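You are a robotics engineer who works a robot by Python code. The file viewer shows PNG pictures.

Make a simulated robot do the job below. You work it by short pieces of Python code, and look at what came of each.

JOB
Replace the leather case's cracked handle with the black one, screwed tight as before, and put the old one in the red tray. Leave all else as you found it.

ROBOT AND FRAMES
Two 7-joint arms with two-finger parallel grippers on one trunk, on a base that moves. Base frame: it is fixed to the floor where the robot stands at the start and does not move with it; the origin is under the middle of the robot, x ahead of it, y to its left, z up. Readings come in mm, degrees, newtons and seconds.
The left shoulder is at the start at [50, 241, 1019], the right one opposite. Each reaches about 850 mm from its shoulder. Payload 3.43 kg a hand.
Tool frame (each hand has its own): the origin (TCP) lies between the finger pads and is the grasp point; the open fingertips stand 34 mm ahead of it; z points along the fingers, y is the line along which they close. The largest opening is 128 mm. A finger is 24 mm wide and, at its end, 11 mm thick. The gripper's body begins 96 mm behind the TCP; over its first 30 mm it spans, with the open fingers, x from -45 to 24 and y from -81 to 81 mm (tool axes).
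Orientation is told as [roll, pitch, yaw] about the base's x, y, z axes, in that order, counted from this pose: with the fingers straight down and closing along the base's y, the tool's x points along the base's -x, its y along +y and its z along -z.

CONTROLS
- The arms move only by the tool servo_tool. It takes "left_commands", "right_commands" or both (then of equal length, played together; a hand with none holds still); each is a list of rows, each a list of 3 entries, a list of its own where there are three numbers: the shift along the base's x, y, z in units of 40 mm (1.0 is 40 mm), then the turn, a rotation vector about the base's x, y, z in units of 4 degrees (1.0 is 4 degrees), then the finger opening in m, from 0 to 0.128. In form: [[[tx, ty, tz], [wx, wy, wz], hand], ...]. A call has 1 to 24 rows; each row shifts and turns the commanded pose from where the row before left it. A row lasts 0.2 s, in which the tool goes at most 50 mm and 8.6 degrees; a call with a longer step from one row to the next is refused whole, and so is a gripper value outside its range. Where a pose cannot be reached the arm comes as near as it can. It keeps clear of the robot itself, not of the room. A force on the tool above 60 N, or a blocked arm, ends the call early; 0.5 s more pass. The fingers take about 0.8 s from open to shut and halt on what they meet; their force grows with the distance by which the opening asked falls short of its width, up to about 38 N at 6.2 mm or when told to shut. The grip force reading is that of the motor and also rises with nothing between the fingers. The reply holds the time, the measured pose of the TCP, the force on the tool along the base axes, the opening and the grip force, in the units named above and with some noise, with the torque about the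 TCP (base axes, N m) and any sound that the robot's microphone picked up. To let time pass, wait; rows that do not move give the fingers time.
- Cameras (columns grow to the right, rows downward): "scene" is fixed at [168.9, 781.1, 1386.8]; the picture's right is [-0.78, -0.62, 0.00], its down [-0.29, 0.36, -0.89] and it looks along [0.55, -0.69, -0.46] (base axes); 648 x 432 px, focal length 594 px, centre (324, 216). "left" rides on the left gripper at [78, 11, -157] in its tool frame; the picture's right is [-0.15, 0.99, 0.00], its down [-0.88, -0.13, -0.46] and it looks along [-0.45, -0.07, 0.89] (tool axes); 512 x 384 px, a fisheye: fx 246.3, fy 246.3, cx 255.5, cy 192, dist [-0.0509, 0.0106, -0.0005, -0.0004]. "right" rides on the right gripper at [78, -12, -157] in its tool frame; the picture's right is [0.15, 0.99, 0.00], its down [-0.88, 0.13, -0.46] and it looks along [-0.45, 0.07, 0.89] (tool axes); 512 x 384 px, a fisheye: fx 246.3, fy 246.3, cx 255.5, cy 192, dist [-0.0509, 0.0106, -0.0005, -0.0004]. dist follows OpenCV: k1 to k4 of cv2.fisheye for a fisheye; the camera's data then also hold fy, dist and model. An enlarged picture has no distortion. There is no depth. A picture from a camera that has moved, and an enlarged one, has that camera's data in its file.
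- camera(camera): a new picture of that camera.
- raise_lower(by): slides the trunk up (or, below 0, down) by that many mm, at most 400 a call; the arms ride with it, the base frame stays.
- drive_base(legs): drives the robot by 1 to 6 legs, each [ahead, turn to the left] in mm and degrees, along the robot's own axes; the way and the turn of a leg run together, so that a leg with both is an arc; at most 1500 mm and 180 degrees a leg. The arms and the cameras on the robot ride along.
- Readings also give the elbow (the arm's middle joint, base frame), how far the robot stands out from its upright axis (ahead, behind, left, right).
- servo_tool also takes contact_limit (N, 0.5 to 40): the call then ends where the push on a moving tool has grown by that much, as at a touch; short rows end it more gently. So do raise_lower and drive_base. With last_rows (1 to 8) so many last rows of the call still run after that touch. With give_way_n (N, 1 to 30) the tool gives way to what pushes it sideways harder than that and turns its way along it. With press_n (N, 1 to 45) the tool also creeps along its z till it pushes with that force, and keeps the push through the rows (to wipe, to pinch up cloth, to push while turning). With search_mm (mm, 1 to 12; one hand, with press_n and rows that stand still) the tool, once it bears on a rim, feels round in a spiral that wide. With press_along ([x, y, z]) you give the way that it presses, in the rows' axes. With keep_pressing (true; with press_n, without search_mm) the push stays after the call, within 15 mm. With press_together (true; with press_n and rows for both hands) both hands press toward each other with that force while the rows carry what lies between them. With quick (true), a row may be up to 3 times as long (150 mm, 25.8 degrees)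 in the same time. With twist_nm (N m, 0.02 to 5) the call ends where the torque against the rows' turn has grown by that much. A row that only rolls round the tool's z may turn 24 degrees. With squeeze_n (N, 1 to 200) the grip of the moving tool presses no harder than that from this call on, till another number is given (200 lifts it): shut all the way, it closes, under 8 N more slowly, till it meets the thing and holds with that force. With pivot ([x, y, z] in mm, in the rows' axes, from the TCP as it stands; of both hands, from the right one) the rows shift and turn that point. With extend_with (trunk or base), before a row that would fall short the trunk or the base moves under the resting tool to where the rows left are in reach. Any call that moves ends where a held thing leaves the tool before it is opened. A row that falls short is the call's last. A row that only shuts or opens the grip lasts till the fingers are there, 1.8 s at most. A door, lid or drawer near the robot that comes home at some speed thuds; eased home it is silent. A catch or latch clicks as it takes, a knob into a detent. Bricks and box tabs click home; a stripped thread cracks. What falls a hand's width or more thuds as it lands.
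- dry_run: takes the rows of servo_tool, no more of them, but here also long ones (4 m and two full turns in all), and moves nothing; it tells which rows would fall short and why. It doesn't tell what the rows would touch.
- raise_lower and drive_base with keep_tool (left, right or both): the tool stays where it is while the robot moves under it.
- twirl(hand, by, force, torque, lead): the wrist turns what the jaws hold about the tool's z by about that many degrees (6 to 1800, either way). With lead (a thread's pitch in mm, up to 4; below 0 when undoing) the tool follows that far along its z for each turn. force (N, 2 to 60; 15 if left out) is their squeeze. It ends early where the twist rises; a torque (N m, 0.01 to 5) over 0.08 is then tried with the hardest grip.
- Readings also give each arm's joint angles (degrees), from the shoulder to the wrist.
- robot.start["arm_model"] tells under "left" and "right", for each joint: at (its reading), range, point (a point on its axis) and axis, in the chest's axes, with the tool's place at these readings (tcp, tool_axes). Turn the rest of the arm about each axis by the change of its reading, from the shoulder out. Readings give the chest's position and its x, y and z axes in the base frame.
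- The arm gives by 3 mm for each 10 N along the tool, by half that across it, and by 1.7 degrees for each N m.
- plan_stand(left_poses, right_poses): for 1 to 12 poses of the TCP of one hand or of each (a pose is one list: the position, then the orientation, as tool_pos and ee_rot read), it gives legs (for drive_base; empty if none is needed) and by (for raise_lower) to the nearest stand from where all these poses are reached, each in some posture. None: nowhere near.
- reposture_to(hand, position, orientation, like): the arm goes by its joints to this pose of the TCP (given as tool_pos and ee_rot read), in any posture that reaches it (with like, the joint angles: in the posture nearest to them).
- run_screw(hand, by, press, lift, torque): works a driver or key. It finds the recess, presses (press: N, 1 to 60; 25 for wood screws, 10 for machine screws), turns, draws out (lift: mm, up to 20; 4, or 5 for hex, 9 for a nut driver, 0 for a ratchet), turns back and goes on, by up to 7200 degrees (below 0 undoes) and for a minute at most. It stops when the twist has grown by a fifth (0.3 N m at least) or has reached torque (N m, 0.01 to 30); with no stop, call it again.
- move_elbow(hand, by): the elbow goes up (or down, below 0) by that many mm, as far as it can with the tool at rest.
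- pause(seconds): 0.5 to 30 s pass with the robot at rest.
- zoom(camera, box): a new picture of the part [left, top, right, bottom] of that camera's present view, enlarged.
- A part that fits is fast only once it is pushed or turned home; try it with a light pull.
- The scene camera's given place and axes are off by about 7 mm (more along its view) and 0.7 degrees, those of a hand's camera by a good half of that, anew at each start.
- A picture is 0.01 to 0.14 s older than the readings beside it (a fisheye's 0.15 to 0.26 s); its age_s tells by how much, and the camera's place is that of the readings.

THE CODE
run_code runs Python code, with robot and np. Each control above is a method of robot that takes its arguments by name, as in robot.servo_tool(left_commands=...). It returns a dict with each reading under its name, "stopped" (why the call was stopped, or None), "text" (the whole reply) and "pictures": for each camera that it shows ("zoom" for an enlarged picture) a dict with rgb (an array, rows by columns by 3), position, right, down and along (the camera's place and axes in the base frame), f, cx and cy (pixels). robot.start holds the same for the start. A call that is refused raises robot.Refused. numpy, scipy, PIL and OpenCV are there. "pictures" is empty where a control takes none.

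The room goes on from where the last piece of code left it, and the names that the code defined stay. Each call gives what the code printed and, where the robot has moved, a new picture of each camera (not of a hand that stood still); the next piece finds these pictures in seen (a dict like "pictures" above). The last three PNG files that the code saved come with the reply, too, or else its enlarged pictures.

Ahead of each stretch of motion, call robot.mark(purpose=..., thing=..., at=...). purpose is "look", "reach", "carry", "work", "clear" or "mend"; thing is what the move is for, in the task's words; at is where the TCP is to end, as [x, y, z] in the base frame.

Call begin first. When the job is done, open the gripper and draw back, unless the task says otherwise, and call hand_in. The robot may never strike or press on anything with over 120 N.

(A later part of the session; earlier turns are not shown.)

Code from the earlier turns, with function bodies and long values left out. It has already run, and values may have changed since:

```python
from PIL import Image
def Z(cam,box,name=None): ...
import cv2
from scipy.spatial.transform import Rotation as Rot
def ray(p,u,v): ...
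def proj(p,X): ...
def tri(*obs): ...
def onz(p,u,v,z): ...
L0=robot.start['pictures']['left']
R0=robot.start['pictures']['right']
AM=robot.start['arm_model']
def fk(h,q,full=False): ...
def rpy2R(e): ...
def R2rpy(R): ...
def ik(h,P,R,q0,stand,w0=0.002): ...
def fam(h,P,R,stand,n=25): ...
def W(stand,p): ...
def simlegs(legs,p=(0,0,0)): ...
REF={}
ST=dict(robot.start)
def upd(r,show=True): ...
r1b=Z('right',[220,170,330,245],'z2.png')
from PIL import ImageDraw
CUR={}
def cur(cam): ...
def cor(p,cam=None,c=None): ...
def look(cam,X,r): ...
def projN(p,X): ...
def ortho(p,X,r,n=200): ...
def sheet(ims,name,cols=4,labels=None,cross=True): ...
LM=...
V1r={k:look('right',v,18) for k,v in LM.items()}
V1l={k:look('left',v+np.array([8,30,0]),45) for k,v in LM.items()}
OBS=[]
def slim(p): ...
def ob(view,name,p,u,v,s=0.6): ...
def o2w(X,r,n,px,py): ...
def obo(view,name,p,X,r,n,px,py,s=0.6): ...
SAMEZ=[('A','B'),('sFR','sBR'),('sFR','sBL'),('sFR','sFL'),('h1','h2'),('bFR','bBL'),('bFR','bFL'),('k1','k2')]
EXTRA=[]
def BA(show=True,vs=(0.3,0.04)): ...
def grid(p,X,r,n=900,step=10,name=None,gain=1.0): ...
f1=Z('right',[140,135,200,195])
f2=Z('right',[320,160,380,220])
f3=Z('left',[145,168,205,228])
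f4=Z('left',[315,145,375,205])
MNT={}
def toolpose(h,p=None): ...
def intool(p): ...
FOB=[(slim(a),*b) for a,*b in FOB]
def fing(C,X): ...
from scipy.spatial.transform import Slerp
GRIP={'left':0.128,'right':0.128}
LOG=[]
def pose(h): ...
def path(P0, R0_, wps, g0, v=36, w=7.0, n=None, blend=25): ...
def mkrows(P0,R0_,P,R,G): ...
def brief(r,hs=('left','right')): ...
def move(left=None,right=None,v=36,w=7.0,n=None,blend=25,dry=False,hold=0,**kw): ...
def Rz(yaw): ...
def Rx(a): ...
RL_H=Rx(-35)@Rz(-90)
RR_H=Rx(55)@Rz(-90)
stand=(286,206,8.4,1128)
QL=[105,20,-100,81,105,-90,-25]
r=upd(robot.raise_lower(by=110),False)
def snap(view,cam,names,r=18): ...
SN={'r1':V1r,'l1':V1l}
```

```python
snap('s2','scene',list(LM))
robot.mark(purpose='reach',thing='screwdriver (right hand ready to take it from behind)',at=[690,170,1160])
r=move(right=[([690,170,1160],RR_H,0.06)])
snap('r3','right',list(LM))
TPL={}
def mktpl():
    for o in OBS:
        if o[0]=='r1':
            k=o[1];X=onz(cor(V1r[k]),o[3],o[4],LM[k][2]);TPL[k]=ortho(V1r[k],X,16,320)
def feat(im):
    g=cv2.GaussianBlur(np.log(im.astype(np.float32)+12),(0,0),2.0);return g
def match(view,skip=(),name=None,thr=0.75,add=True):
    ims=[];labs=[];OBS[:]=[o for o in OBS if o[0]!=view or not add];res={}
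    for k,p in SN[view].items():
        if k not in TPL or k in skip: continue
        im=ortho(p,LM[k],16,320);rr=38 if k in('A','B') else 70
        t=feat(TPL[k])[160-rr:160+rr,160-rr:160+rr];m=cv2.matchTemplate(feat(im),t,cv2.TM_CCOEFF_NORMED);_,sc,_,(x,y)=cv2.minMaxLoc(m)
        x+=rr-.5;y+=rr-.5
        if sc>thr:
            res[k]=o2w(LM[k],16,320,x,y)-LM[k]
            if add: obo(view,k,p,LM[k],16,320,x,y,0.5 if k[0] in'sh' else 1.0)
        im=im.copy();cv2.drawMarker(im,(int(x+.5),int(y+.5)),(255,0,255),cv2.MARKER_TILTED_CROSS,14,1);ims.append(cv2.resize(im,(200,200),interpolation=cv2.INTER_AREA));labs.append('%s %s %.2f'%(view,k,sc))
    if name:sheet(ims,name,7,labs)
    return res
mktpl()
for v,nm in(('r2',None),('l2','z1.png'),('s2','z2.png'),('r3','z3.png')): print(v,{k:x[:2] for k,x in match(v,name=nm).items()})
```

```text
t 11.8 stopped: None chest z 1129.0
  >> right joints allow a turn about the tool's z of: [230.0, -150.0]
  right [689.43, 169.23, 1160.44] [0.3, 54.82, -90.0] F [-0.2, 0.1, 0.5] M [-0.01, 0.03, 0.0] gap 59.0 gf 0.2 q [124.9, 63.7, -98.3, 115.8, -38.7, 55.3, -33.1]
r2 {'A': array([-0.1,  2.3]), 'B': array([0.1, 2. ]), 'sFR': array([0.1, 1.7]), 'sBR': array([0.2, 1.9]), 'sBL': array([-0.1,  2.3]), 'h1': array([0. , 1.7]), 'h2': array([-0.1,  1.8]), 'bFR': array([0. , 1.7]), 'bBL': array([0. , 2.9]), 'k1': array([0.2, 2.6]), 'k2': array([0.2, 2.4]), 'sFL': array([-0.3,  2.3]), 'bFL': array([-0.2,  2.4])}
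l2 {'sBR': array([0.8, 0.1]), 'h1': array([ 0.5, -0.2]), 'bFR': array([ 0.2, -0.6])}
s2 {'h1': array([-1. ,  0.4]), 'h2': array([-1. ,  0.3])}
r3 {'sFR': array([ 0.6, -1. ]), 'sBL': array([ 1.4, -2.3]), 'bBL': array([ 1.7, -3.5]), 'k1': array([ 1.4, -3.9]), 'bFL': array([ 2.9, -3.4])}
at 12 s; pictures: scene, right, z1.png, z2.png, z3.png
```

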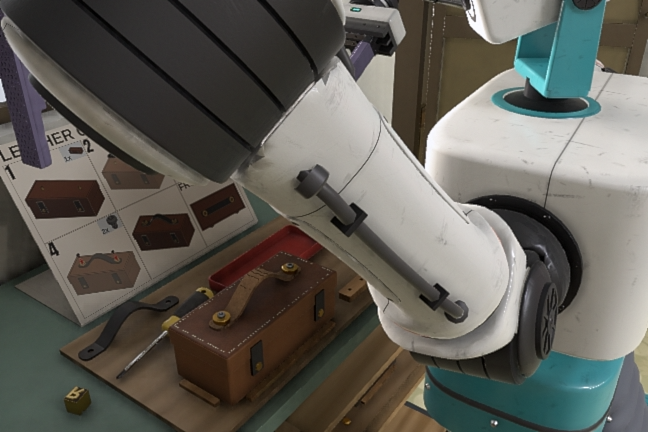

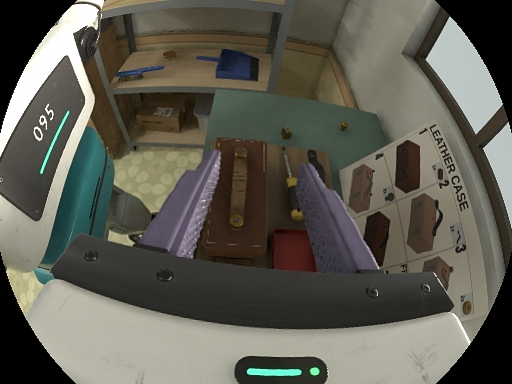

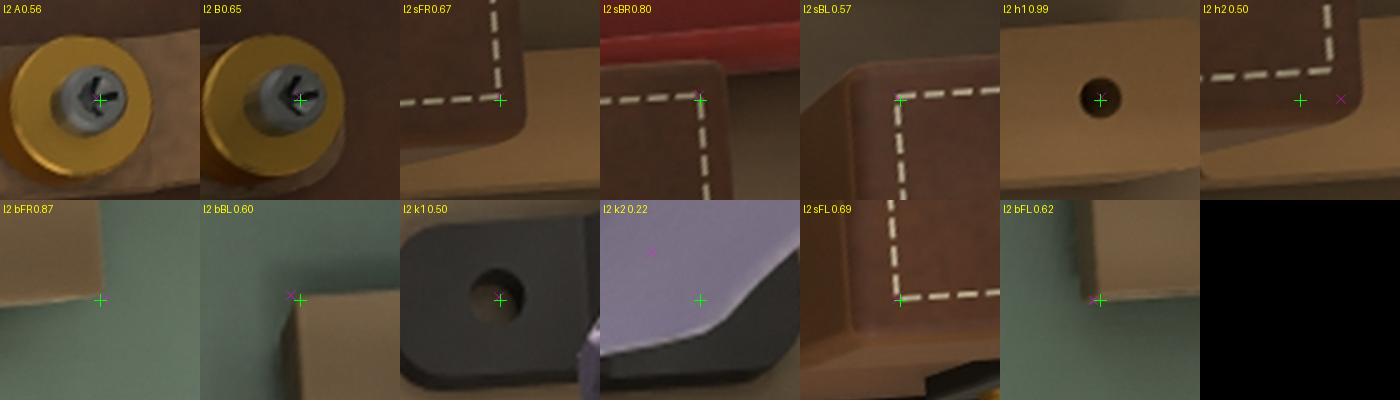

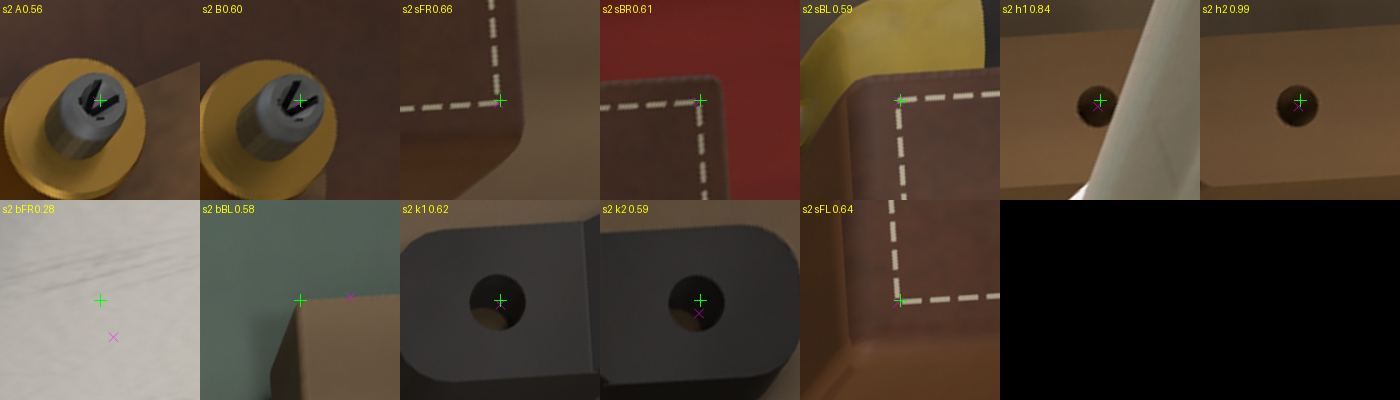

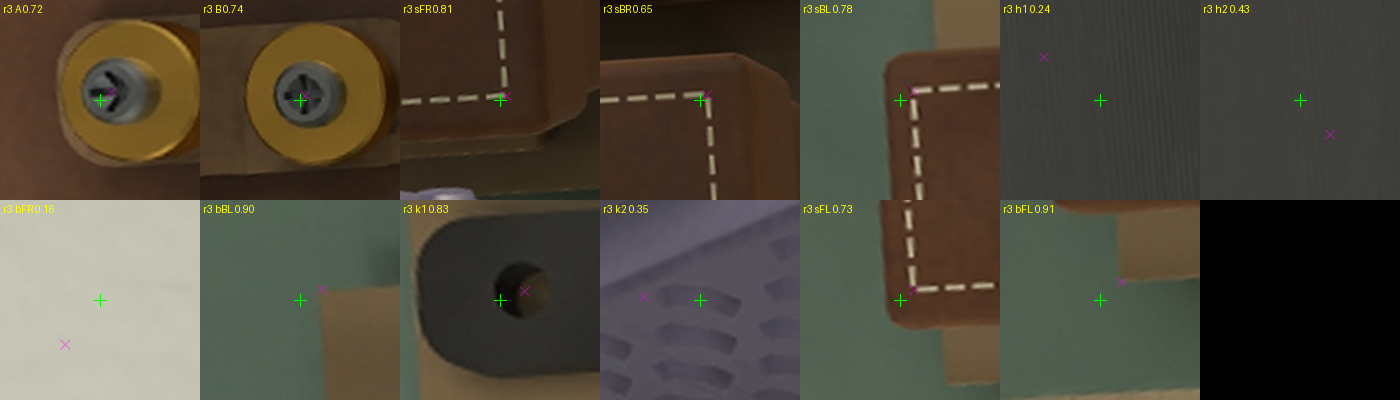

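```python
for h,P,T,p,e in LOG: print(h,np.round(T.T@(p-P),2).tolist(),np.round(e-R2rpy(T),2).tolist())
def circ(im,res,rad,c0=None,search=5.0,rtol=0.0,arc=None):
    # circle of given radius (mm) by radial edge strength; returns px centre, radius, score
    g=cv2.GaussianBlur(np.log(im.astype(np.float32)+12),(0,0),max(1.0,0.15/res));gx=cv2.Sobel(g,cv2.CV_32F,1,0)/8/res;gy=cv2.Sobel(g,cv2.CV_32F,0,1)/8/res
    n=im.shape[0];c0=c0 if c0 is not None else((n-1)/2,(n-1)/2);th=np.radians(np.arange(0,360,5) if arc is None else np.arange(arc[0],arc[1],4));co,si=np.cos(th),np.sin(th)
    def sc(cx,cy,r):
        mx=(cx[:,None]+r[:,None]/res*co).astype(np.float32);my=(cy[:,None]+r[:,None]/res*si).astype(np.float32)
        a=cv2.remap(gx,mx,my,cv2.INTER_LINEAR);b=cv2.remap(gy,mx,my,cv2.INTER_LINEAR)
        e=np.linalg.norm(a*co[None,:,None]+b*si[None,:,None],axis=2)-.5*np.linalg.norm(-a*si[None,:,None]+b*co[None,:,None],axis=2)
        return np.sqrt(np.maximum(e,0)).mean(1)
    best=(c0[0],c0[1],rad)
    for s,st_,rt in((search,max(.15,search/35),rtol),(.3,.03,min(rtol,.2))):
        g_=np.arange(-s,s+1e-6,st_)/res;X,Y,Rr=np.meshgrid(best[0]+g_,best[1]+g_,best[2]+(np.linspace(-rt,rt,5) if rt else np.zeros(1)));v=sc(X.ravel(),Y.ravel(),Rr.ravel());i=v.argmax();best=(X.ravel()[i],Y.ravel()[i],Rr.ravel()[i])
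    return best,float(v[i])
RAD={'h1':3.35,'h2':3.35,'k1':4.55,'k2':4.55,'wA':11.3,'wB':11.3}
LM['wA']=LM['A']-[0,0,4.5];LM['wB']=LM['B']-[0,0,4.5];SAMEZ.append(('wA','wB'))
BOX={'sFR':(-110,22,-110,22),'sBR':(-22,110,-110,22),'sBL':(-22,110,-22,110),'sFL':(-110,22,-22,110)}
def match(view,skip=(),name=None,add=True,as_view=None):
    ims=[];labs=[];res={};vw=as_view or view;pics=dict(SN[view])
    for a in 'AB':
        if a in pics: pics['w'+a]=pics[a]
    for k,p in pics.items():
        if k in skip or not(k in BOX or k in RAD): continue
        im=ortho(p,LM[k],16,320)
        if k in BOX:
            y0,y1,x0,x1=BOX[k];t=feat(TPL[k])[160+y0:160+y1,160+x0:160+x1];m=cv2.matchTemplate(feat(im),t,cv2.TM_CCOEFF_NORMED);_,sc,_,(x,y)=cv2.minMaxLoc(m);x+=-x0-.5;y+=-y0-.5;ok=sc>.8;rr=1
        else:
            (x,y,rr),sc=circ(im,.1,RAD[k],search=4.2,rtol=.15);ok=sc>.55
        if ok:
            res[k]=np.round(np.r_[(o2w(LM[k],16,320,x,y)-LM[k])[:2],rr],2).tolist()
            if add:
                OBS[:]=[o for o in OBS if not(o[0]==vw and o[1]==k)];obo(vw,k,p,LM[k],16,320,x,y,0.35)
        im=im.copy();cv2.circle(im,(int(x*16),int(y*16)),int(rr*160),(255,0,255),1,cv2.LINE_AA,4);ims.append(cv2.resize(im,(200,200),interpolation=cv2.INTER_AREA));labs.append('%s %s %.2f'%(view,k,sc))
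    if name:sheet(ims,name,5,labs)
    return res
OBS[:]=[o for o in OBS if o[0]!='s2']
for v,nm in(('r1',None),('l1',None),('r2',None),('l2','z1.png'),('s2','z2.png'),('r3','z3.png')): print(v,match(v,name=nm,as_view='s' if v=='s2' else None))
BA(vs=(.5,.08))
```

```text
left [-0.02, 0.02, 1.12] [0.01, 0.0, -0.19]
right [-0.54, -1.16, -0.59] [-0.01, 0.0, 0.06]
right [-1.0, -0.72, -1.17] [-0.0, 0.18, 0.1]
r1 {'sFR': [0.1, 0.0, 1.0], 'sBR': [0.2, 0.0, 1.0], 'sBL': [0.0, 0.0, 1.0], 'h1': [-0.06, 0.03, 3.28], 'h2': [-0.03, 0.12, 3.28], 'k1': [0.0, 0.0, 4.47], 'k2': [-0.03, 0.03, 4.47], 'sFL': [-0.1, 0.1, 1.0], 'wA': [0.09, 0.06, 11.45], 'wB': [-0.06, 0.36, 11.23]}
l1 {'sFR': [0.3, 0.4, 1.0], 'sBR': [0.5, 0.5, 1.0], 'sBL': [0.1, 0.2, 1.0], 'h1': [0.3, 0.57, 3.12], 'k1': [0.06, 0.3, 4.4], 'sFL': [0.1, 0.4, 1.0], 'wA': [0.09, 0.27, 11.45], 'wB': [0.36, 0.57, 11.52]}
r2 {'sFR': [0.1, 1.8, 1.0], 'sBR': [0.2, 1.9, 1.0], 'sBL': [-0.1, 2.3, 1.0], 'h1': [-0.06, 1.74, 3.2], 'h2': [-0.09, 1.89, 3.2], 'k1': [-0.21, 2.43, 4.47], 'k2': [0.0, 2.31, 4.47], 'sFL': [-0.3, 2.3, 1.0], 'wA': [-0.09, 1.89, 11.3], 'wB': [-0.09, 2.28, 11.3]}
l2 {'sFR': [0.5, 0.0, 1.0], 'sBR': [0.8, 0.1, 1.0], 'sBL': [0.4, 0.4, 1.0], 'h1': [0.33, -0.12, 3.12], 'k1': [0.39, 0.51, 4.47], 'sFL': [0.2, 0.6, 1.0], 'wA': [0.45, 0.63, 11.38], 'wB': [0.63, 0.39, 11.52]}
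s2 {'sFR': [-0.5, 0.2, 1.0], 'sBR': [-0.3, 0.3, 1.0], 'sBL': [-0.2, 0.2, 1.0], 'h1': [-1.02, 0.45, 3.12], 'h2': [-0.96, 0.42, 3.28], 'k1': [-0.42, 0.39, 4.47], 'k2': [-0.57, 0.57, 4.47], 'sFL': [-0.4, 0.4, 1.0], 'wA': [-0.06, 0.21, 11.52], 'wB': [-0.21, 0.42, 11.52]}
r3 {'sFR': [0.6, -1.0, 1.0], 'sBR': [0.9, -1.1, 1.0], 'sBL': [1.3, -2.2, 1.0], 'k1': [1.56, -3.63, 4.4], 'sFL': [1.6, -2.1, 1.0], 'wA': [1.38, -1.62, 11.45], 'wB': [0.96, -0.99, 11.23]}
scene [-5.72, 0.54, -7.07, -0.6, -0.38, -0.06] +- [1.35, 1.41, 1.12, 0.09, 0.1, 0.07]
left [0.8, -5.29, 0.42, 0.28, -0.4, 0.37] +- [0.42, 0.42, 0.66, 0.09, 0.09, 0.08]
right [-1.51, 0.21, 12.87, 0.31, -0.43, -0.28] +- [0.37, 0.35, 0.64, 0.08, 0.07, 0.08]
A [668.5 388.5 912.2] +- [0.5 0.4 0.8]
B [677.8 243.1 912.2] +- [0.6 0.5 0.8]
bBL [896.  509.3 810.7] +- [0.9 0.6 1. ]
bFL [586.9 490.  810.7] +- [0.6 0.5 1. ]
bFR [620.2 -28.2 810.7] +- [0.9 1.1 1. ]
h1 [647.3 100.9 823.4] +- [0.7 0.7 1. ]
h2 [644.9 136.7 823.4] +- [0.7 0.7 1. ]
k1 [850.9 485.2 815.7] +- [0.7 0.5 1. ]
k2 [860.1 339.8 815.7] +- [0.8 0.5 1. ]
sBL [713.7 431.2 896.9] +- [0.5 0.4 0.8]
sBR [728.4 206.6 896.9] +- [0.6 0.5 0.8]
sFL [618.3 425.3 896.9] +- [0.5 0.4 0.8]
sFR [632.7 200.2 896.9] +- [0.5 0.5 0.8]
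wA [668.6 388.5 907.5] +- [0.5 0.4 0.8]
wB [677.9 243.3 907.5] +- [0.5 0.5 0.8]
l0 [0.76, -0.22, 1.06, -0.17, -0.05, -0.14] rms mrad 2.21 []
l1 [0.31, 0.11, -0.15, 0.02, -0.04, 0.02] rms mrad 0.27 []
l2 [-0.32, -0.11, 0.11, 0.01, -0.0, 0.01] rms mrad 0.15 []
r0 [-0.08, 1.04, -1.23, -0.09, -0.05, -0.28] rms mrad 1.19 []
r1 [0.37, 0.1, -0.03, -0.01, 0.06, 0.0] rms mrad 0.16 []
r2 [-0.26, -0.22, 0.28, -0.02, -0.05, 0.0] rms mrad 0.26 []
r3 [0.01, 0.06, -0.27, 0.08, -0.03, -0.01] rms mrad 0.36 []
s [-0.0, 0.0, -0.0, -0.0, -0.0, -0.0] rms mrad 0.5 []
at 12 s; pictures: z1.png, z2.png, z3.png
```

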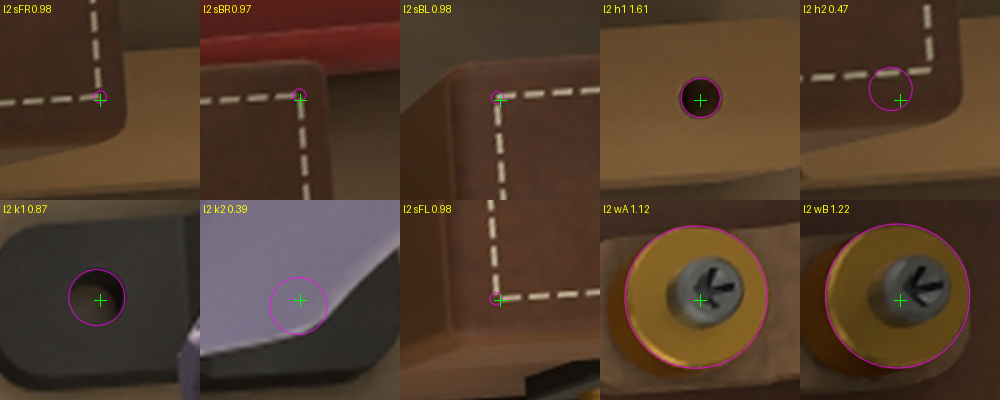

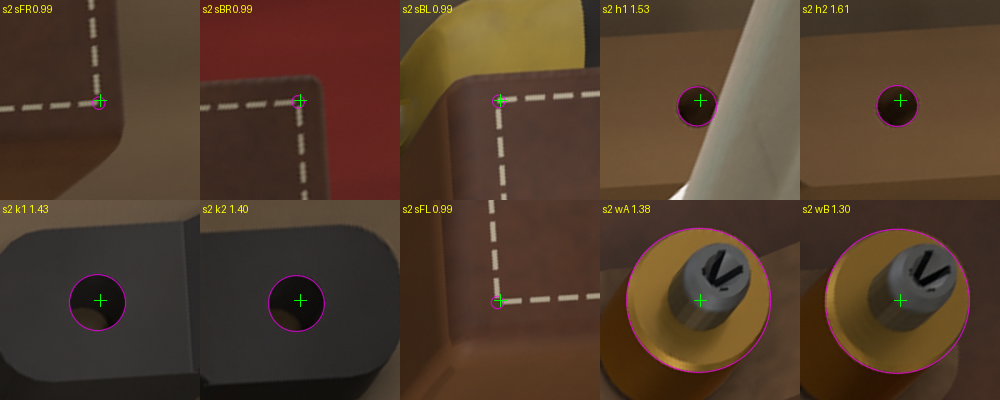

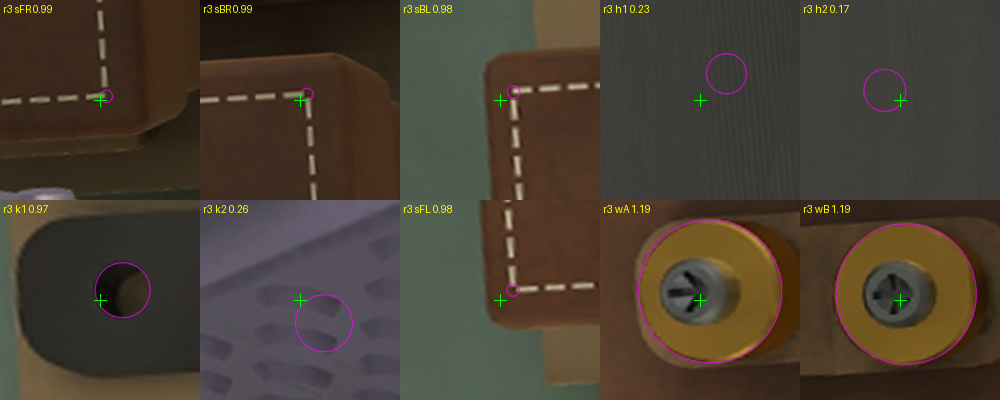

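```python
cur('right');d3=look('right',[795,385,828],95);Image.fromarray(d3['rgb']).resize((1024,1024),Image.BICUBIC).save('z1.png')
print('tip',tri((cor(r1b),470,210),(cor(REF['drv']),124,405)))
print('black start',tri((cor(r1b),439,209.5),(cor(REF['drv']),160,376)))
print('shaft root',tri((cor(r1b),260,202.5),(cor(REF['drv']),326,218)))
grid(r1b,[805,395,828],115,1000,10,'z2.png',1.5)
grid(d3,[805,395,828],115,1000,10,'z3.png',1.5);
```

```text
tip (array([771.5, 494.9, 816.8]), [0.67, 0.67])
black start (array([774.5, 479.9, 817.3]), [0.23, 0.23])
shaft root (array([794.1, 396. , 821.2]), [0.46, 0.46])
at 12 s; pictures: z1.png, z2.png, z3.png
```

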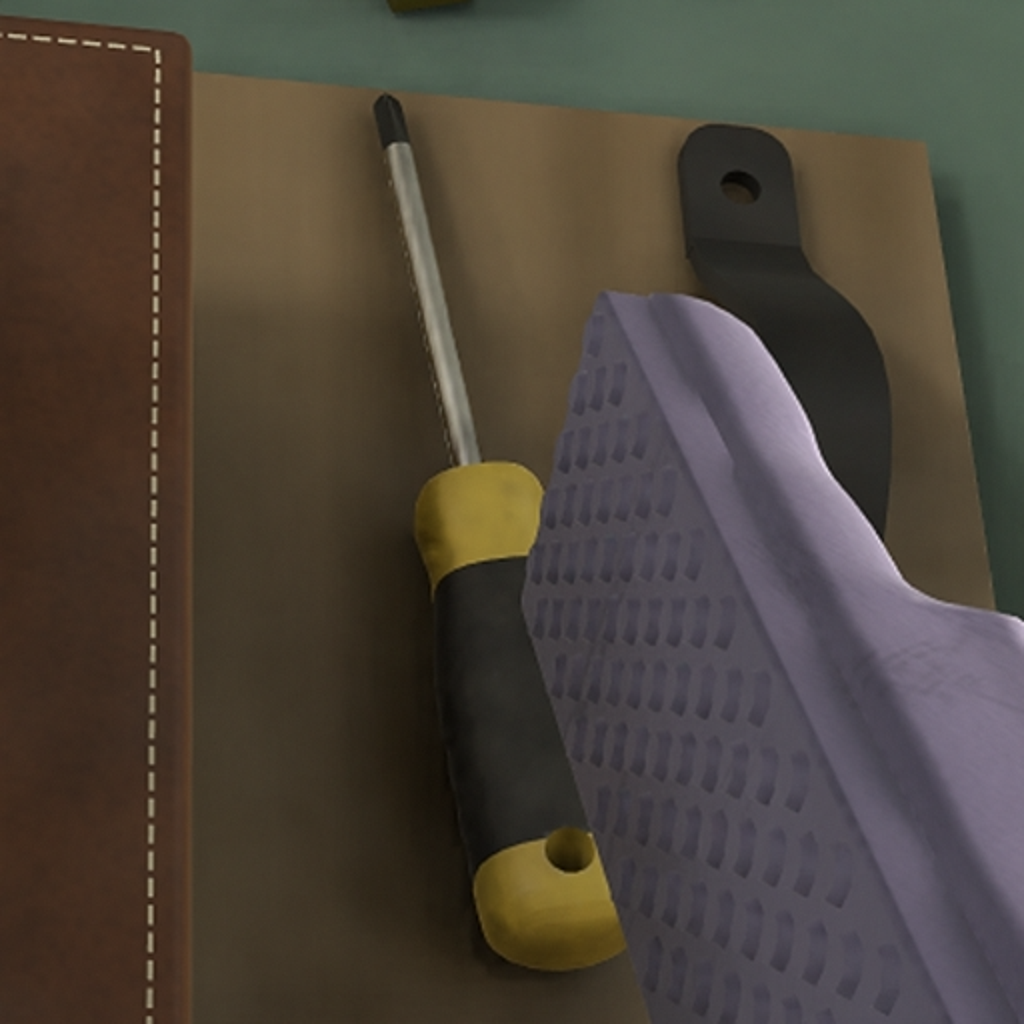

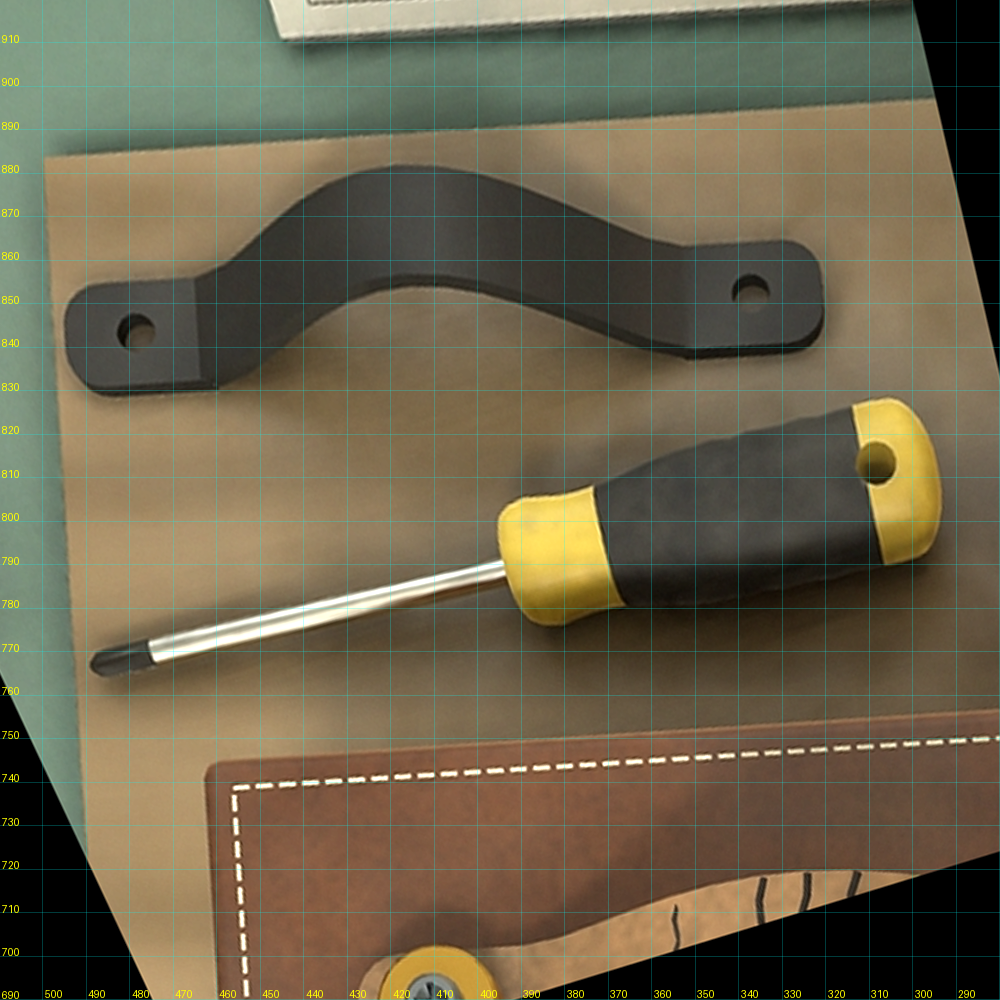

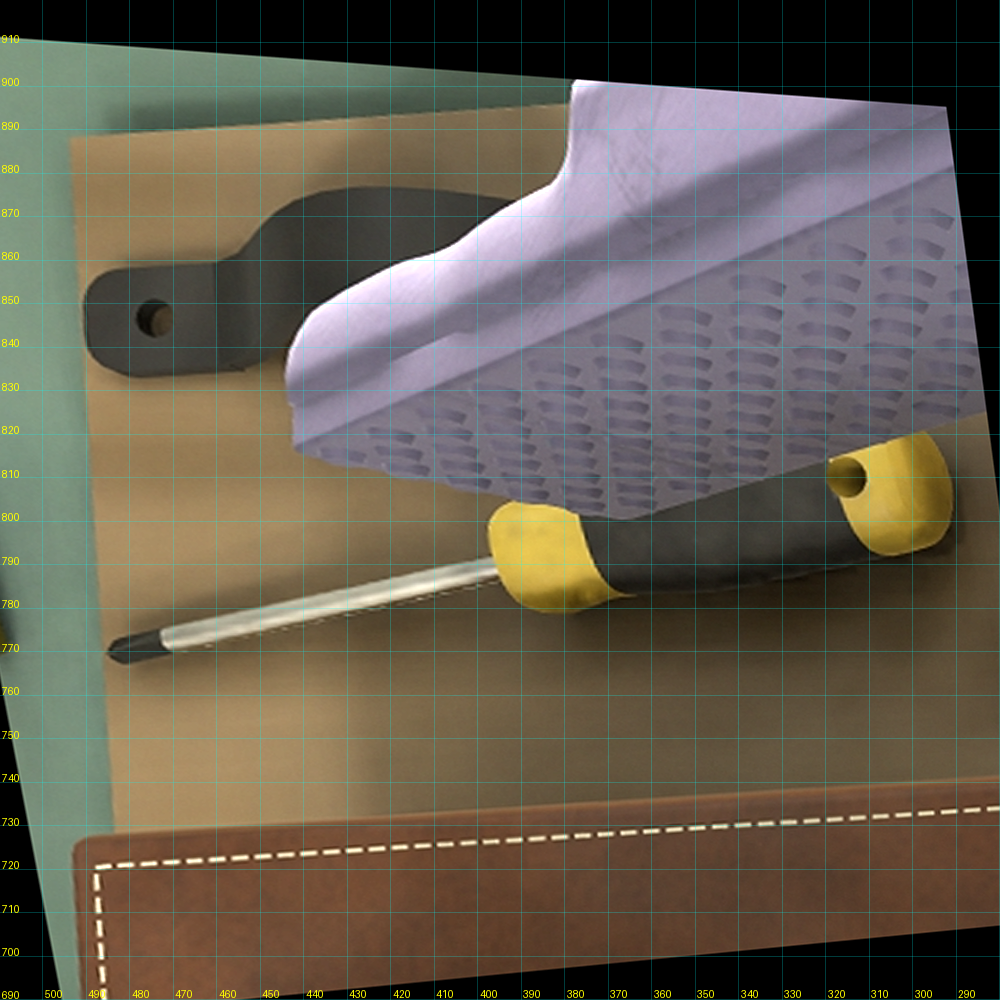

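```python
DTIP=np.array([771.3,494.7,816.7]);DROOT=np.array([794.1,396,821.2]);dd=(DTIP-DROOT)/np.linalg.norm(DTIP-DROOT)
zz=np.array([0,0,-1.]);zz-=dd*(zz@dd);zz/=np.linalg.norm(zz);RL_D=np.array([dd,np.cross(zz,dd),zz]).T
GD=DROOT-18*dd;PL_D=GD-25.5*zz;print(R2rpy(RL_D),GD,PL_D)
stand=(286,206,8.4,1129)
q0=np.array(ST['left_joint angles'])
for tgt in ([775,400,1040],[740,430,1060]):
  for seed in ([105,20,-100,81,105,-90,-25],[90,30,-75,81,90,-105,-25]):
    q1,e=ik('left',tgt,RL_D,seed,stand);print(tgt,q1,e)
    a=W(stand,fk('left',q0)[0]);b=np.array(tgt,float);u=(b-a)/np.linalg.norm(b-a)
    for s in np.linspace(0,1,7):
        P,T,pts,_=fk('left',q0+(q1-q0)*s,True);P=W(stand,P);print('  ',P,'off',round(np.linalg.norm(np.cross(P-a,u))),'z',T[:,2],'elbow',W(stand,pts[3]))
```

```text
[  0.   -2.5 -77. ] [798.1 378.5 822. ] [797.9 379.6 847.5]
[775, 400, 1040] [110.6  25.8 -94.6  78.9 108.7 -95.7 -31.6] 0.0001465186774580741
   [ 602.5  667.2 1242.2] off 0 z [ 0. -0. -1.] elbow [ 328.4  663.8 1354.3]
   [ 542.7  769.4 1185.2] off 112 z [ 0.1 -0.2 -1. ] elbow [ 254.7  719.8 1279.3]
   [ 548.8  786.4 1082.2] off 205 z [ 0.2 -0.5 -0.9] elbow [ 248.5  753.7 1180.6]
   [ 620.5  720.2 1005. ] off 223 z [ 0.1 -0.6 -0.8] elbow [ 310.4  761.3 1104.9]
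   [703.1 601.2 987.3] off 164 z [-0.1 -0.6 -0.8] elbow [ 410.5  739.3 1087.6]
   [ 752.8  478.7 1008.2] off 73 z [-0.1 -0.4 -0.9] elbow [ 503.5  686.6 1136.3]
   [ 775.  400. 1040.] off 0 z [ 0. -0. -1.] elbow [ 550.2  607.  1228.7]
[775, 400, 1040] [  96.3   24.3  -72.1   78.9   93.2 -108.9  -29. ] 1.4455046691929414e-05
   [ 602.5  667.2 1242.2] off 0 z [ 0. -0. -1.] elbow [ 328.4  663.8 1354.3]
   [ 541.   769.4 1186.8] off 111 z [ 0.1 -0.2 -1. ] elbow [ 260.7  720.8 1279.3]
   [ 537.3  793.8 1085.2] off 209 z [ 0.1 -0.4 -0.9] elbow [ 253.2  754.4 1181. ]
   [ 597.7  742.1 1001.2] off 241 z [ 0.  -0.6 -0.8] elbow [ 308.7  760.9 1098.9]
   [681.9 636.5 973.1] off 197 z [-0.1 -0.6 -0.8] elbow [ 404.9  737.3 1065.6]
   [745.6 511.4 995.2] off 103 z [-0.2 -0.4 -0.9] elbow [ 504.   683.5 1092.8]
   [ 775.  400. 1040.] off 0 z [ 0. -0. -1.] elbow [ 569.1  602.8 1166.9]
[740, 430, 1060] [114.   33.6 -94.1  87.5 111.  -97.8 -30.2] 1.9107035017630236e-05
   [ 602.5  667.2 1242.2] off 0 z [ 0. -0. -1.] elbow [ 328.4  663.8 1354.3]
   [ 539.9  761.7 1191.3] off 105 z [ 0.1 -0.2 -1. ] elbow [ 252.7  716.  1285.3]
   [ 540.2  777.7 1098.1] off 190 z [ 0.2 -0.4 -0.9] elbow [ 240.8  750.1 1192.3]
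   [ 602.7  718.3 1028.4] off 204 z [ 0.1 -0.6 -0.8] elbow [ 294.5  762.3 1119.4]
   [ 677.2  611.  1012.8] off 148 z [-0.1 -0.6 -0.8] elbow [ 386.6  748.9 1101.2]
   [ 722.1  500.1 1032.2] off 65 z [-0.1 -0.4 -0.9] elbow [ 475.   708.  1146.8]
   [ 740.  430. 1060.] off 0 z [ 0. -0. -1.] elbow [ 521.6  641.  1237.2]
[740, 430, 1060] [  97.3   31.6  -69.8   87.5   97.  -112.   -26.6] 1.1549734552276419e-05
   [ 602.5  667.2 1242.2] off 0 z [ 0. -0. -1.] elbow [ 328.4  663.8 1354.3]
   [ 538.9  760.1 1192.2] off 104 z [ 0.1 -0.2 -1. ] elbow [ 259.9  717.3 1285.1]
   [ 529.8  782.4 1101.4] off 193 z [ 0.1 -0.4 -0.9] elbow [ 247.6  751.2 1192.9]
   [ 580.4  737.2 1026. ] off 220 z [ 0.  -0.5 -0.9] elbow [ 295.1  762.  1113.9]
   [ 654.9  643.9 1000.2] off 179 z [-0.1 -0.5 -0.8] elbow [ 383.5  746.9 1079. ]
   [ 713.   531.6 1019.8] off 94 z [-0.1 -0.4 -0.9] elbow [ 479.   704.4 1101.2]
   [ 740.  430. 1060.] off 0 z [ 0. -0. -1.] elbow [ 546.8  636.1 1170.9]
at 12 s; pictures: none, as the robot has not moved
```

```python
a=Z('right',[190,0,330,120],'z1.png');a['cam']='right';b=Z('left',[305,40,440,190],'z2.png');b['cam']='left'
shA,shB=a,b
for mid,tgt in (([640,520,1150],[700,440,1060]),([600,520,1150],[700,440,1060]),([660,480,1120],[740,430,1050]),([620,480,1120],[740,430,1050])):
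    qm,e0=ik('left',mid,Rz(-35),q0,stand,w0=.01)
    q1,e=ik('left',tgt,RL_D,[115,30,-105,81,115,-90,-25],stand);print(mid,qm,round(e0,1),tgt,q1,round(e,1))
    a=np.array(mid,float);b=np.array(tgt,float);u=(b-a)/np.linalg.norm(b-a)
    for s in np.linspace(0,1,7)[1:-1]:
        P,T,pts,_=fk('left',qm+(q1-qm)*s,True);P=W(stand,P);t=np.clip((P-a)@u,0,np.linalg.norm(b-a));print('  ',P,'off',round(np.linalg.norm(P-a-t*u)),'wrist',W(stand,pts[5]))
```

```text
[640, 520, 1150] [-21.1 139.7  44.   97.7 136.7 -93.6  -5.6] 0.0 [700, 440, 1060] [ 121.6   39.3 -101.5   97.9  116.4  -93.4  -28. ] 0.0
   [ 599.2  643.3 1160.5] off 130 wrist [ 559.6  676.1 1390.8]
   [ 579.6  687.6 1110.5] off 182 wrist [ 516.2  771.6 1321.8]
   [ 611.9  648.9 1056.9] off 161 wrist [ 554.7  780.3 1244.5]
   [ 659.9  558.1 1039.2] off 102 wrist [ 637.   704.  1223.3]
   [ 686.5  470.4 1045. ] off 34 wrist [ 693.1  575.8 1256. ]
[600, 520, 1150] [-15.  135.   43.1 105.6 137.3 -94.8  -2.2] 0.0 [700, 440, 1060] [ 121.6   39.3 -101.5   97.9  116.4  -93.4  -28. ] 0.0
   [ 576.7  620.4 1151.9] off 103 wrist [ 539.   662.  1381.2]
   [ 573.9  654.3 1108.3] off 143 wrist [ 514.9  747.8 1316.8]
   [ 610.1  617.8 1064.6] off 130 wrist [ 559.6  753.5 1250.9]
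   [ 655.   537.3 1048.4] off 80 wrist [ 637.   681.8 1234.2]
   [ 681.7  461.8 1049.2] off 26 wrist [ 689.3  563.9 1261.8]
[660, 480, 1120] [-26.3 144.8  45.9  99.1 137.3 -86.9  -1.2] 0.0 [740, 430, 1050] [ 118.6   33.3 -102.5   88.5  114.9  -92.3  -31.8] 0.0
   [ 627.5  634.3 1153.6] off 161 wrist [ 580.7  662.  1383.3]
   [ 598.9  701.7 1106.5] off 230 wrist [ 524.1  780.8 1315.8]
   [ 630.7  668.4 1041.7] off 206 wrist [ 560.9  801.1 1223.9]
   [ 687.3  567.6 1017.6] off 131 wrist [ 657.3  722.1 1193.4]
   [ 720.8  466.4 1025.6] off 46 wrist [ 728.2  581.  1231.8]
[620, 480, 1120] [-20.7 140.5  45.3 107.5 137.9 -87.1   2.2] 0.0 [740, 430, 1050] [ 118.6   33.3 -102.5   88.5  114.9  -92.3  -31.8] 0.0
   [ 604.8  609.2 1144.6] off 132 wrist [ 559.4  646.8 1373.1]
   [ 595.2  665.3 1104.2] off 188 wrist [ 523.4  755.9 1309.9]
   [ 631.8  634.2 1050.9] off 169 wrist [ 567.7  773.6 1230.2]
   [ 684.1  544.4 1028.8] off 106 wrist [ 658.8  699.2 1205.1]
   [ 716.5  456.4 1030.8] off 35 wrist [ 724.8  568.6 1238.2]
at 12 s; pictures: z1.png, z2.png
```

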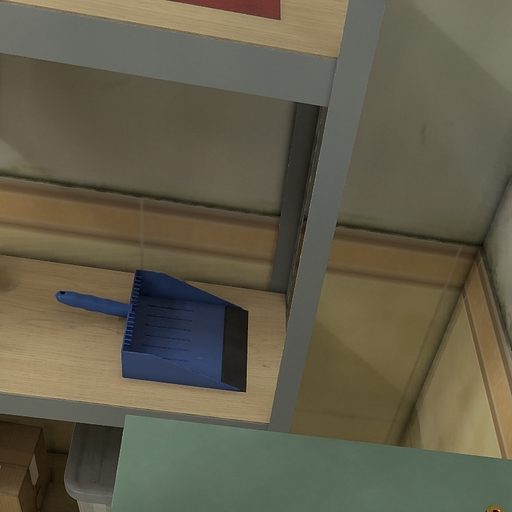

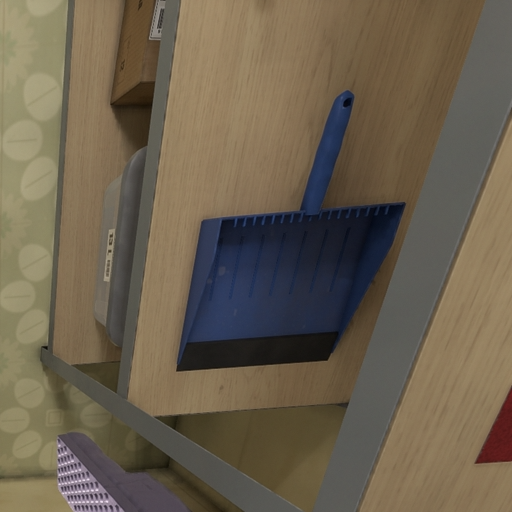

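```python
print('shelf',tri((cor(shA),270,423),(cor(shB),127,399)))
robot.mark(purpose='reach',thing='screwdriver',at=PL_D.round(1).tolist())
r=move(left=[([640,520,1150],Rz(-35),0.052)],dry=True)
if 'every row' in r['text']:
    r=move(left=[([640,520,1150],Rz(-35),0.052)])
    if not r['stopped']:
        q1,e=ik('left',[710,435,1060],RL_D,[115,30,-105,81,115,-90,-25],stand)
        r=upd(robot.reposture_to(hand='left',position=[710,435,1060],orientation=R2rpy(RL_D).tolist(),like=q1.tolist()),False);brief(r)
```

```text
shelf (array([ 737.1, 1052.5,  553.3]), [0.61, 0.61])
8 rows; every row is in reach
t 13.9 stopped: None chest z 1129.0
  >> left joints allow a turn about the tool's z of: [180.0, -180.0]
  left [639.71, 521.35, 1148.81] [0.07, -0.09, -34.93] F [-0.1, 0.1, -0.5] M [0.0, 0.01, -0.02] gap 52.0 gf 0.1 q [-23.4, 137.9, 47.4, 98.0, 134.5, -94.9, -3.9]
Traceback (most recent call last):
  File "code23", line 8, in <module>
    r=upd(robot.reposture_to(hand='left',position=[710,435,1060],orientation=R2rpy(RL_D).tolist(),like=q1.tolist()),False);brief(r)
          ~~~~~~~~~~~~~~~~~~^^^^^^^^^^^^^^^^^^^^^^^^^^^^^^^^^^^^^^^^^^^^^^^^^^^^^^^^^^^^^^^^^^^^^^^^^^^^^^^^^^^^^^^
Refused: it found no way there; nothing moved
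at 14 s; pictures: scene, left
```

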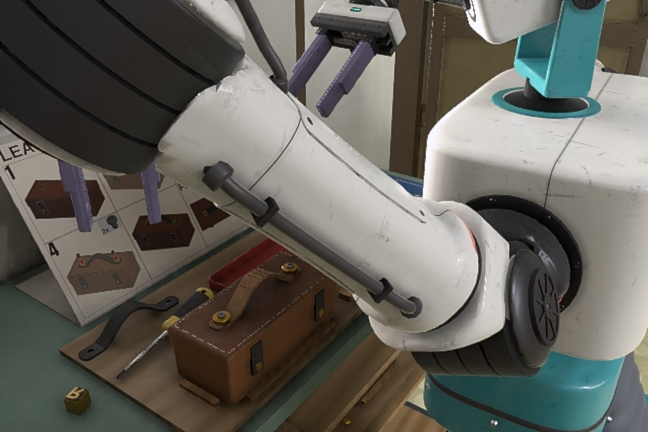

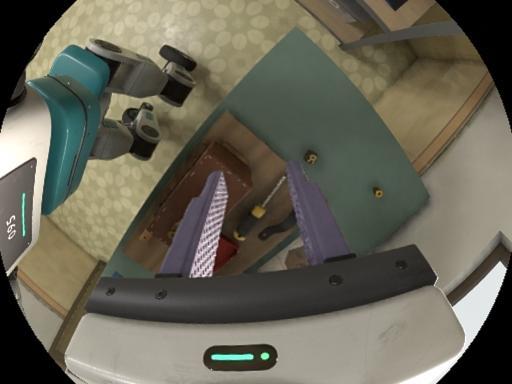

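```python
snap('l3','left',[k for k in LM if k[0]!='w']);d4=look('left',[795,385,828],110);Image.fromarray(d4['rgb']).save('z1.png')
print(match('l3',name='z2.png'))
q0=np.array(ST['left_joint angles']);P0=pose('left')[0]
def swing(h,q0,q1):
    Ps=np.array([W(stand,fk(h,q0+(q1-q0)*s)[0]) for s in np.linspace(0,1,21)]);a,b=Ps[0],Ps[-1];L=np.linalg.norm(b-a);u=(b-a)/L
    t=np.clip((Ps-a)@u,0,L);return round(np.linalg.norm(Ps-a-t[:,None]*u,axis=1).max()),round(np.linalg.norm(Ps-a-np.linspace(0,L,21)[:,None]*u,axis=1).max()),round(min(a[2],b[2])-Ps[:,2].min())
for tgt in ([710,435,1060],[710,500,1030],[680,520,1030],[740,520,1020]):
    for seed in ([140,30,-130,81,140,-70,-25],[115,30,-105,81,115,-90,-25],[90,30,-70,81,90,-110,-25]):
        q1,e=ik('left',tgt,RL_D,seed,stand);print(tgt,q1,round(e,1),swing('left',q0,q1))
move(left=[(PL_D+[0,0,110],RL_D,None),(PL_D,None,None)],dry=True)
```

```text
{'sFR': [0.3, -0.4, 1.0], 'sBL': [-0.2, 0.2, 1.0], 'h1': [0.66, -0.75, 3.12], 'h2': [1.65, -2.67, 3.42], 'k2': [0.51, 0.03, 4.47], 'sFL': [-0.3, 0.0, 1.0], 'wB': [0.36, -0.3, 11.52]}
[710, 435, 1060] [ 140.9   29.3 -130.1   95.4  134.   -77.7  -39.5] 0.0 (164, 191, 15)
[710, 435, 1060] [ 121.1   37.4 -101.6   95.4  116.2  -93.2  -28.6] 0.0 (184, 214, 24)
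[710, 435, 1060] [  95.    35.1  -65.9   95.4   98.4 -114.   -22. ] 0.0 (203, 236, 43)
[710, 500, 1030] [ 139.7   37.6 -134.7   97.1  128.4  -76.7  -45.4] 0.0 (179, 186, 20)
[710, 500, 1030] [ 119.1   46.4 -104.5   97.1  111.9  -92.5  -36.3] 0.0 (200, 207, 20)
[710, 500, 1030] [  90.7   44.7  -65.7   97.1   95.3 -112.4  -31.4] 0.0 (217, 224, 29)
[680, 520, 1030] [ 143.2   44.2 -135.7  103.5  125.7  -78.3  -44.5] 0.0 (178, 179, 16)
[680, 520, 1030] [ 120.7   53.  -104.4  103.5  111.5  -93.9  -36. ] 0.0 (196, 197, 16)
[680, 520, 1030] [  90.5   51.2  -65.1  103.5   98.1 -112.3  -31. ] 0.0 (206, 206, 21)
[740, 520, 1020] [ 135.4   36.  -135.2   89.3  128.2  -77.   -50.8] 0.0 (190, 193, 30)
[740, 520, 1020] [ 116.8   44.4 -105.8   89.3  110.5  -91.8  -42.4] 0.0 (213, 216, 28)
[740, 520, 1020] [  90.1   43.1  -66.9   89.3   91.5 -111.3  -38.6] 0.0 (232, 237, 33)
13 rows; left hand would fall short: row 7, 8, 9, 10, 12 (row 7: joint 1, 2 at its end (1 is at the shoulder); short by 27.0 mm and 4.0 degrees; another posture of the arm reaches the last pose; with extend_with the robot looks for a place from which the rows are in reach)
at 14 s; pictures: scene, z1.png, z2.png
```

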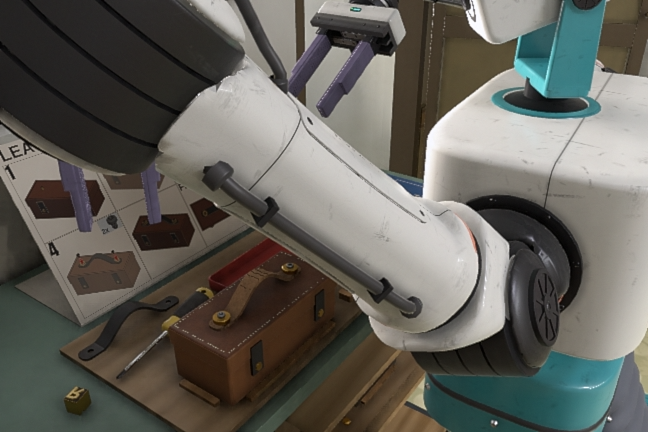

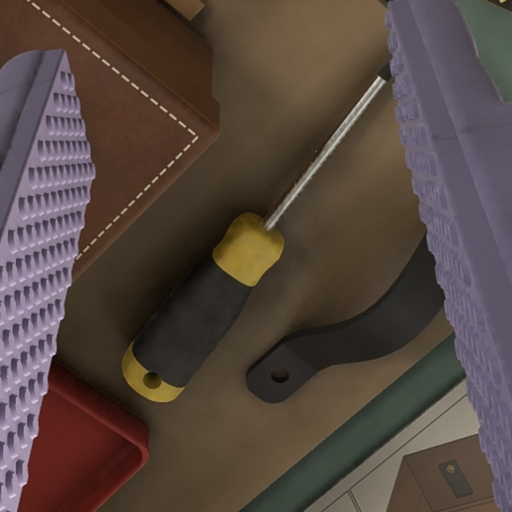

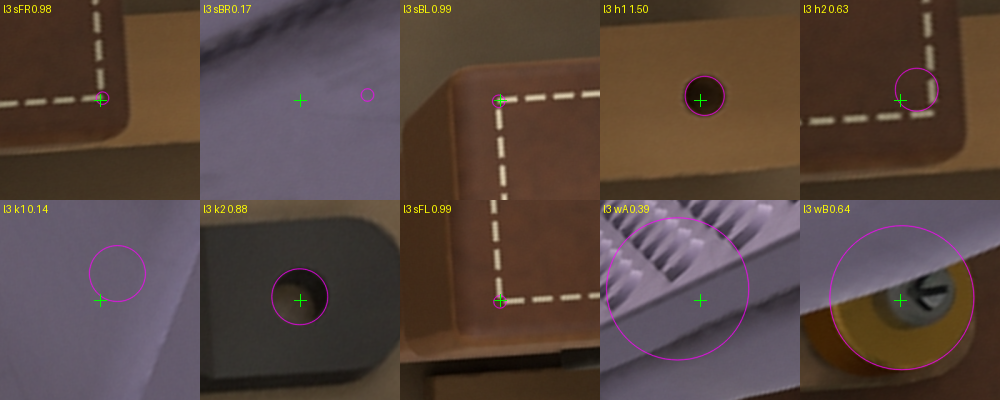

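```python
OBS[:]=[o for o in OBS if not(o[0]=='l3' and o[1] in('h2','wB'))]
done=False
for tgt in ([720,430,1040],[700,445,1040],[680,460,1040]):
    for seed in ([140,30,-130,81,140,-70,-25],[150,20,-143,81,145,-65,-25]):
        q1,e=ik('left',tgt,RL_D,seed,stand);print(tgt,q1,swing('left',q0,q1))
        try:
            r=upd(robot.reposture_to(hand='left',position=tgt,orientation=R2rpy(RL_D).tolist(),like=q1.tolist()),False);brief(r);done=True;break
        except robot.Refused as e: print('refused',e)
    if done:break
```

```text
[720, 430, 1040] [ 138.3   27.8 -130.8   94.7  133.   -75.   -39.3] (166, 193, 13)
refused it found no way there; nothing moved
[720, 430, 1040] [ 143.9   22.6 -140.1   94.7  141.4  -69.9  -45.1] (156, 183, 18)
refused it found no way there; nothing moved
[700, 445, 1040] [ 140.9   31.8 -131.9   99.8  132.   -74.9  -38.8] (164, 186, 11)
refused it found no way there; nothing moved
[700, 445, 1040] [ 147.    26.2 -141.6   99.8  140.3  -69.4  -44.8] (154, 175, 16)
refused it found no way there; nothing moved
[680, 460, 1040] [ 143.6   35.9 -133.2  104.5  130.8  -75.2  -38.3] (163, 179, 10)
refused it found no way there; nothing moved
[680, 460, 1040] [ 150.2   29.8 -143.4  104.5  139.1  -69.2  -44.6] (153, 168, 15)
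refused it found no way there; nothing moved
at 14 s; pictures: scene
```

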